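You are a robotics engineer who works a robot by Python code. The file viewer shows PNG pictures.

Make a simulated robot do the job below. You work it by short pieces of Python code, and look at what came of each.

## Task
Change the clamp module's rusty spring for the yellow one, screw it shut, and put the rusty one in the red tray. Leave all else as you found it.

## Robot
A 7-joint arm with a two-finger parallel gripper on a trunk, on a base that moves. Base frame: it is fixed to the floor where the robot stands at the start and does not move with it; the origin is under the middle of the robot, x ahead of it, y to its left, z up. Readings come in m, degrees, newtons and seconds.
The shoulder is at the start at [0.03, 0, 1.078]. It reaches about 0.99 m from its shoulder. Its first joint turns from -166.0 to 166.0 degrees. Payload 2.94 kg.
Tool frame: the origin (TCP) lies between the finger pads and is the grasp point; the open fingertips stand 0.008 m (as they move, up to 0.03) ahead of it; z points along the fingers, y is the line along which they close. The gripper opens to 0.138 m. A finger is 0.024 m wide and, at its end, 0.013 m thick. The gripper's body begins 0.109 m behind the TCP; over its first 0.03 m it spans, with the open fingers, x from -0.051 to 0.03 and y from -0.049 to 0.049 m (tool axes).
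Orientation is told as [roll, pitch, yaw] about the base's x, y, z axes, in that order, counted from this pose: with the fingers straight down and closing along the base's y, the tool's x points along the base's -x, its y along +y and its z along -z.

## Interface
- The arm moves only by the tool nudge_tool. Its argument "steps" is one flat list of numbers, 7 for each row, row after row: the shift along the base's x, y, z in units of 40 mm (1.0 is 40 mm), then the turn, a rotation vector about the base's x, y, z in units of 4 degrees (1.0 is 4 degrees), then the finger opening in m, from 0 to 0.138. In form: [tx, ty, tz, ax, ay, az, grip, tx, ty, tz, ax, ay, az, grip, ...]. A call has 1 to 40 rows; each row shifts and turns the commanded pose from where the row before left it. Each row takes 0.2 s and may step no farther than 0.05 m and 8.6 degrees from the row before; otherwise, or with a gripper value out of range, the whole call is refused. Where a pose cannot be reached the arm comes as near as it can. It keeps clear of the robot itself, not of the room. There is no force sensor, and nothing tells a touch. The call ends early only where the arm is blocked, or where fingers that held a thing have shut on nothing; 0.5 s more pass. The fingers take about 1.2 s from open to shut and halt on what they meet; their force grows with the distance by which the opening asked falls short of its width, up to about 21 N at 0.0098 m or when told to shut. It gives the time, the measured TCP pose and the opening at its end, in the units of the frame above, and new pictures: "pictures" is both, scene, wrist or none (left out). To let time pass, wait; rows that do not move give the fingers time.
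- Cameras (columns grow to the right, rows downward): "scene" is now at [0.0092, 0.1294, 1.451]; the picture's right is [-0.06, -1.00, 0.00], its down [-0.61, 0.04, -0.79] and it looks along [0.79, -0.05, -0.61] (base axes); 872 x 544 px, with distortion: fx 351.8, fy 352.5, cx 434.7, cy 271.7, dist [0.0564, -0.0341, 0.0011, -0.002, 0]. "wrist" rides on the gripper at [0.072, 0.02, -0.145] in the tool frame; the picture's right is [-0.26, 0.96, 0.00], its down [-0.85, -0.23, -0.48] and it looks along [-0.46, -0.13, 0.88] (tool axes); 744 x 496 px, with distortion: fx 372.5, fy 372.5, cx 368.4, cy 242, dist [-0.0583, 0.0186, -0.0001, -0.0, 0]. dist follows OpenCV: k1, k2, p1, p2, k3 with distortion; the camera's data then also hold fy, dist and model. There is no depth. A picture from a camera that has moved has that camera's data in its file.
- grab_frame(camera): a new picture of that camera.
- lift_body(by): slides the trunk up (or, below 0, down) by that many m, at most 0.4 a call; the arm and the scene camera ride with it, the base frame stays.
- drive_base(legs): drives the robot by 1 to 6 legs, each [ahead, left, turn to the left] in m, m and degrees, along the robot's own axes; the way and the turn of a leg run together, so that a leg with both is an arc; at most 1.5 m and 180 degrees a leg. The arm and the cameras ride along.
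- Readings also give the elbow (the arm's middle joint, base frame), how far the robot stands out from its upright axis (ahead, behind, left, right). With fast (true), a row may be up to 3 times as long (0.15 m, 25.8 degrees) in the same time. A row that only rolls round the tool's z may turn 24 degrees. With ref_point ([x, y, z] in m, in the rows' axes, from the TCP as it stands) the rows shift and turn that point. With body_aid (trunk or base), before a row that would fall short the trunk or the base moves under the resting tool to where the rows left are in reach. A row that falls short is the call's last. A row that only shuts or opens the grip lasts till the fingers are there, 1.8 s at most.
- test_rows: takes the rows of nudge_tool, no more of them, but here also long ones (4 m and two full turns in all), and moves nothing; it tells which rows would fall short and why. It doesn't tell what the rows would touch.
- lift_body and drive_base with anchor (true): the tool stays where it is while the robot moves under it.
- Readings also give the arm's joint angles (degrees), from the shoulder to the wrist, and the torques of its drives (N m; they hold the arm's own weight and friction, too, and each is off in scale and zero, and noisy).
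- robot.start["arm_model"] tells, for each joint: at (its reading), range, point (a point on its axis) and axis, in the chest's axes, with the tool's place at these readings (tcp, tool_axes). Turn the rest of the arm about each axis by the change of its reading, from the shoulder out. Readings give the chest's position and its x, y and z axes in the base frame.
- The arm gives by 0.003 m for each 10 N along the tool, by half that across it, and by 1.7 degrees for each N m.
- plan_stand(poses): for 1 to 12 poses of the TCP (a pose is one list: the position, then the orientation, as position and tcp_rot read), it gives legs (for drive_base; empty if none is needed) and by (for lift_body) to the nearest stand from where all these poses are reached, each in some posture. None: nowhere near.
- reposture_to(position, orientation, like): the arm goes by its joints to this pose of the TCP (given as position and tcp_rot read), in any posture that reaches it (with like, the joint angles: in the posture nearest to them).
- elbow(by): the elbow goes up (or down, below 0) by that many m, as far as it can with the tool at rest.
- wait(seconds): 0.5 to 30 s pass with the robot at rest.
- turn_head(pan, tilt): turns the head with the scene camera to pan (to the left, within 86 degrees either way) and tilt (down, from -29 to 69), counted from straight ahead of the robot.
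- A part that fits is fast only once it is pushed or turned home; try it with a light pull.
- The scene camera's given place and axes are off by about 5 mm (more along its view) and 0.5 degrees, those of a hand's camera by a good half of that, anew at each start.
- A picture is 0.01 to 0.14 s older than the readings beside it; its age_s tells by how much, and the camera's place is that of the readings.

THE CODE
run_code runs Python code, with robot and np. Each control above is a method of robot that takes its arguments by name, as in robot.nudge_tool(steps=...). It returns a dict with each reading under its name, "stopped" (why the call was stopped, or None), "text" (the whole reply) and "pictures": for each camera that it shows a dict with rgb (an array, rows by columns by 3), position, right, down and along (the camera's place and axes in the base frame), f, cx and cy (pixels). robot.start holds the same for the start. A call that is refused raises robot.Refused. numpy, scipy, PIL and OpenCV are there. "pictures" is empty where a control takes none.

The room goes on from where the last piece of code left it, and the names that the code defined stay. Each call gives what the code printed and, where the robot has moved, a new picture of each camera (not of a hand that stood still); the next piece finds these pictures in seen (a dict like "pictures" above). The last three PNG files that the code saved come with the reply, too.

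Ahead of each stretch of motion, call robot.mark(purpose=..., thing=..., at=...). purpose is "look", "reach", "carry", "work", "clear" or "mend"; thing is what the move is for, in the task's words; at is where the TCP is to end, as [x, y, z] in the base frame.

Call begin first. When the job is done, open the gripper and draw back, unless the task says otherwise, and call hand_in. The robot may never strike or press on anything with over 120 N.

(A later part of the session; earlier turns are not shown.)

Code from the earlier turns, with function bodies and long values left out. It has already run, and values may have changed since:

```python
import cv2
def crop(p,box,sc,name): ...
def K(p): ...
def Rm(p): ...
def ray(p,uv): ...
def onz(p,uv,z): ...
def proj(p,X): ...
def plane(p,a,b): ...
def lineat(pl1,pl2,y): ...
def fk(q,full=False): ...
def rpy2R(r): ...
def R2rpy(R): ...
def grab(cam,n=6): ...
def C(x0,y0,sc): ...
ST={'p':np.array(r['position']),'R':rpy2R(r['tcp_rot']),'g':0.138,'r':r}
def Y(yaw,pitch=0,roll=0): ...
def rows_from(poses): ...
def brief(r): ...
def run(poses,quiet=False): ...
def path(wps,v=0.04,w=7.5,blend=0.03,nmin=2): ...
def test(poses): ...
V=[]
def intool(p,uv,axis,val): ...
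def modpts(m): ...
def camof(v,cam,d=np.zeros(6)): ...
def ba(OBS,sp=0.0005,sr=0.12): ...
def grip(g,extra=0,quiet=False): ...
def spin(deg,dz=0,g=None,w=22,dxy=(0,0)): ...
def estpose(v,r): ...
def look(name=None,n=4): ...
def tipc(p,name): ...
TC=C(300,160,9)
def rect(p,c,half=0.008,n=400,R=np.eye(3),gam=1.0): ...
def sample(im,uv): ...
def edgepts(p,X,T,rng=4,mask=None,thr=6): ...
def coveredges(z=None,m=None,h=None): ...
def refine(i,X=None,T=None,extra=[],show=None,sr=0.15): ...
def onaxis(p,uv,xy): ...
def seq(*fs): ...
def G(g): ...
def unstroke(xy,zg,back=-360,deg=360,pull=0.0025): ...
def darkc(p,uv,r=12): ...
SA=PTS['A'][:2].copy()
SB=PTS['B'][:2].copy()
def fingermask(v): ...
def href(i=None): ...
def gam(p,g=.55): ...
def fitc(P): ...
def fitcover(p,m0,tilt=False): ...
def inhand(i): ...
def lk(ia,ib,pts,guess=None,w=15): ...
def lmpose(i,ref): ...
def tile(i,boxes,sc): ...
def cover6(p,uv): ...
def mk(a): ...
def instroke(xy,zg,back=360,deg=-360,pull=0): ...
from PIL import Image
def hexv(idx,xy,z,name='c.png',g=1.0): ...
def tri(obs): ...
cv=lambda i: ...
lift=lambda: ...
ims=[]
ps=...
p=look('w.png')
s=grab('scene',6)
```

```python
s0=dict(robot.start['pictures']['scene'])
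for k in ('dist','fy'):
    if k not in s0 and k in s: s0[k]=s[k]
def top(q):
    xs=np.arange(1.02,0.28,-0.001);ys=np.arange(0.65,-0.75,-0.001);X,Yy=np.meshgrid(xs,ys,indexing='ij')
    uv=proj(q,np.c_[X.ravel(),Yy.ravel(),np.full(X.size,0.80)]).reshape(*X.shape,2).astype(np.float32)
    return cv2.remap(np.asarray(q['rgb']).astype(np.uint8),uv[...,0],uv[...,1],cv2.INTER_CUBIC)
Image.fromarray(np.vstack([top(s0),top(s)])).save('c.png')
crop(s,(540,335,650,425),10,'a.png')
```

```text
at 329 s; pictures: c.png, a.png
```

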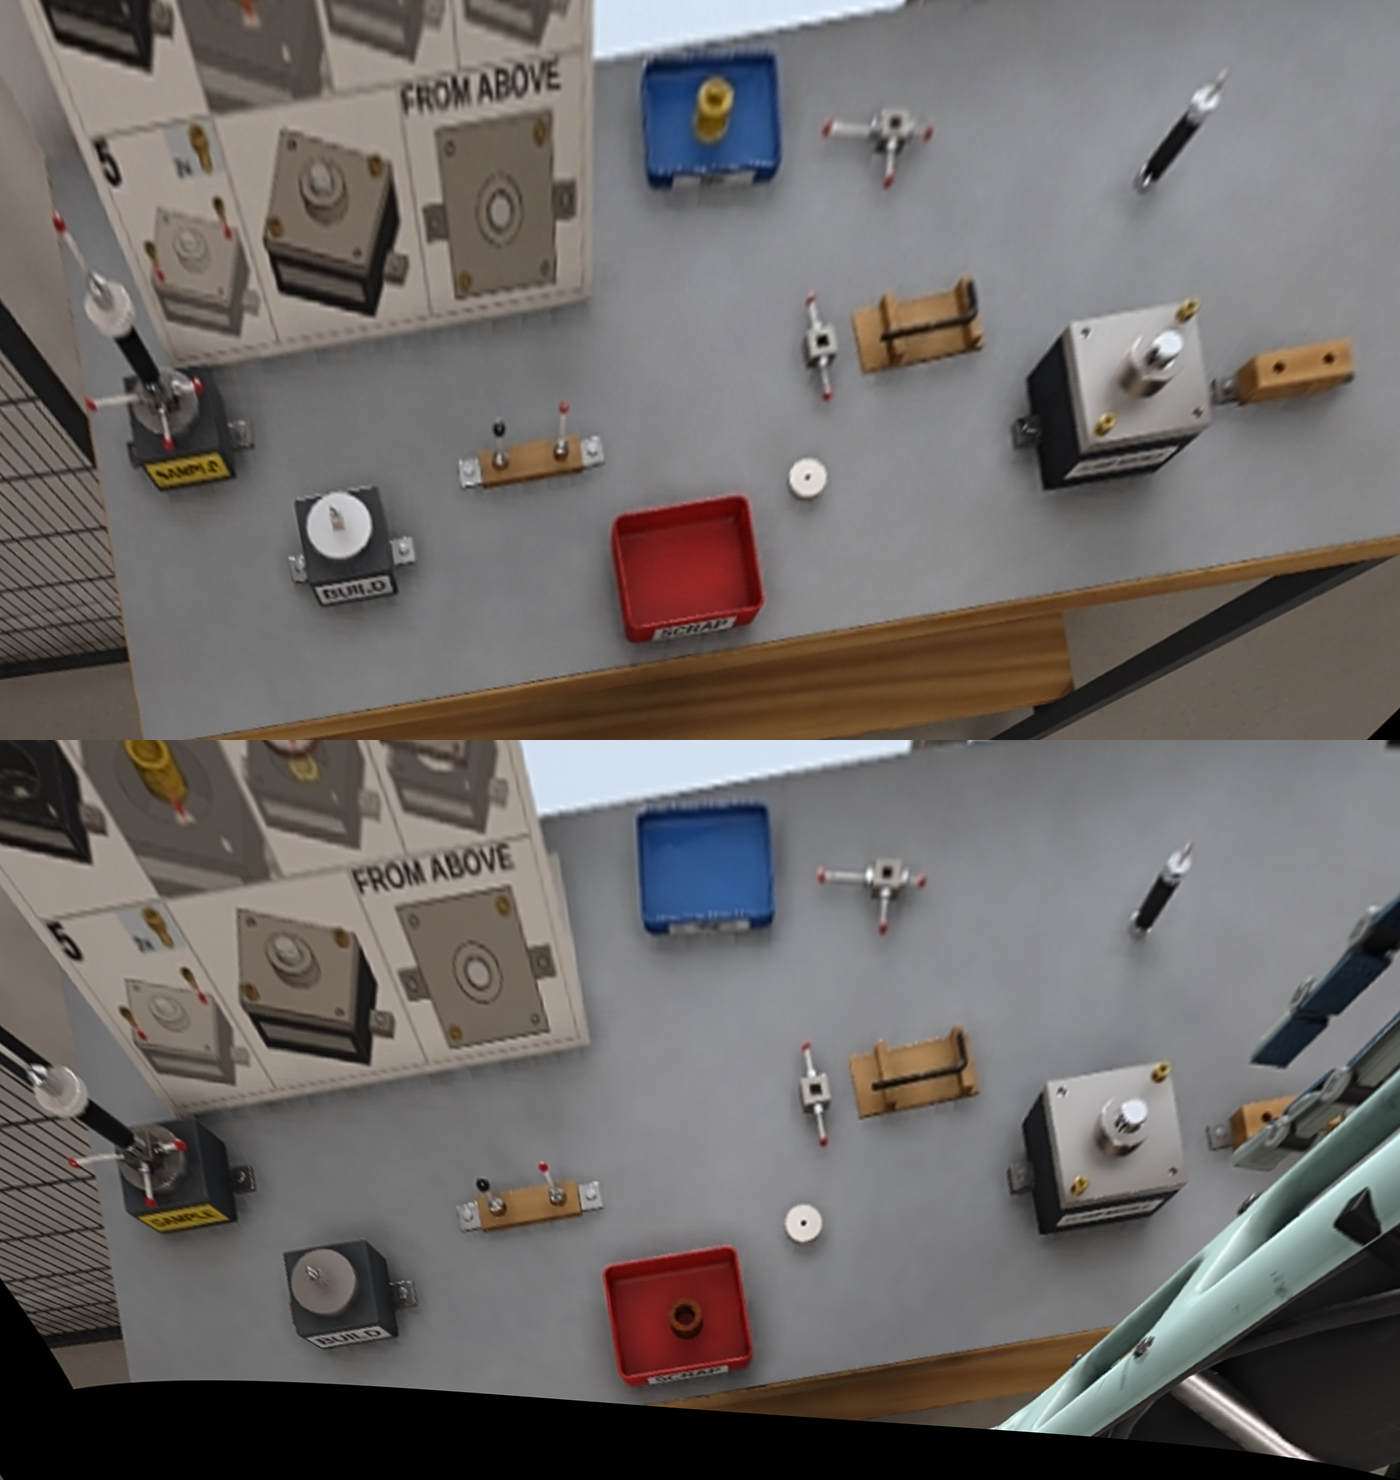

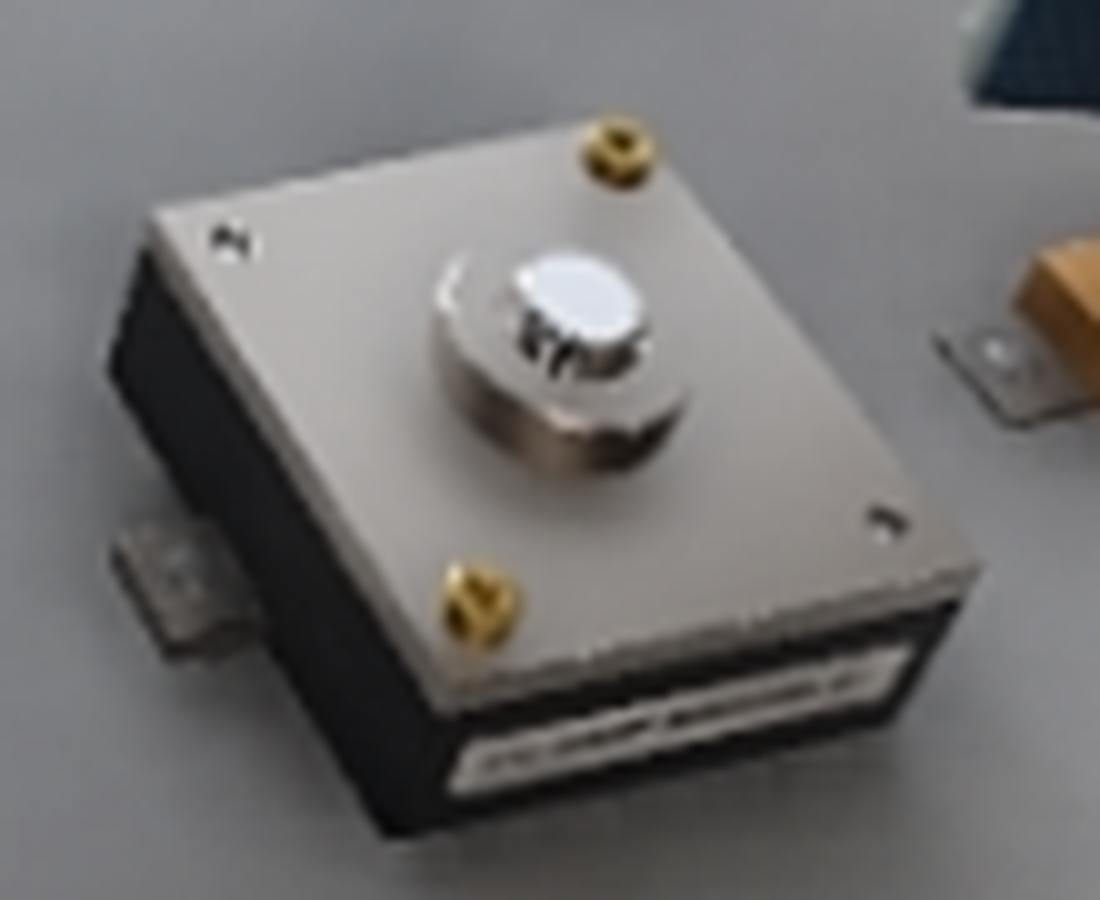

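Request:
hand_in()

```text
Handed in.
```

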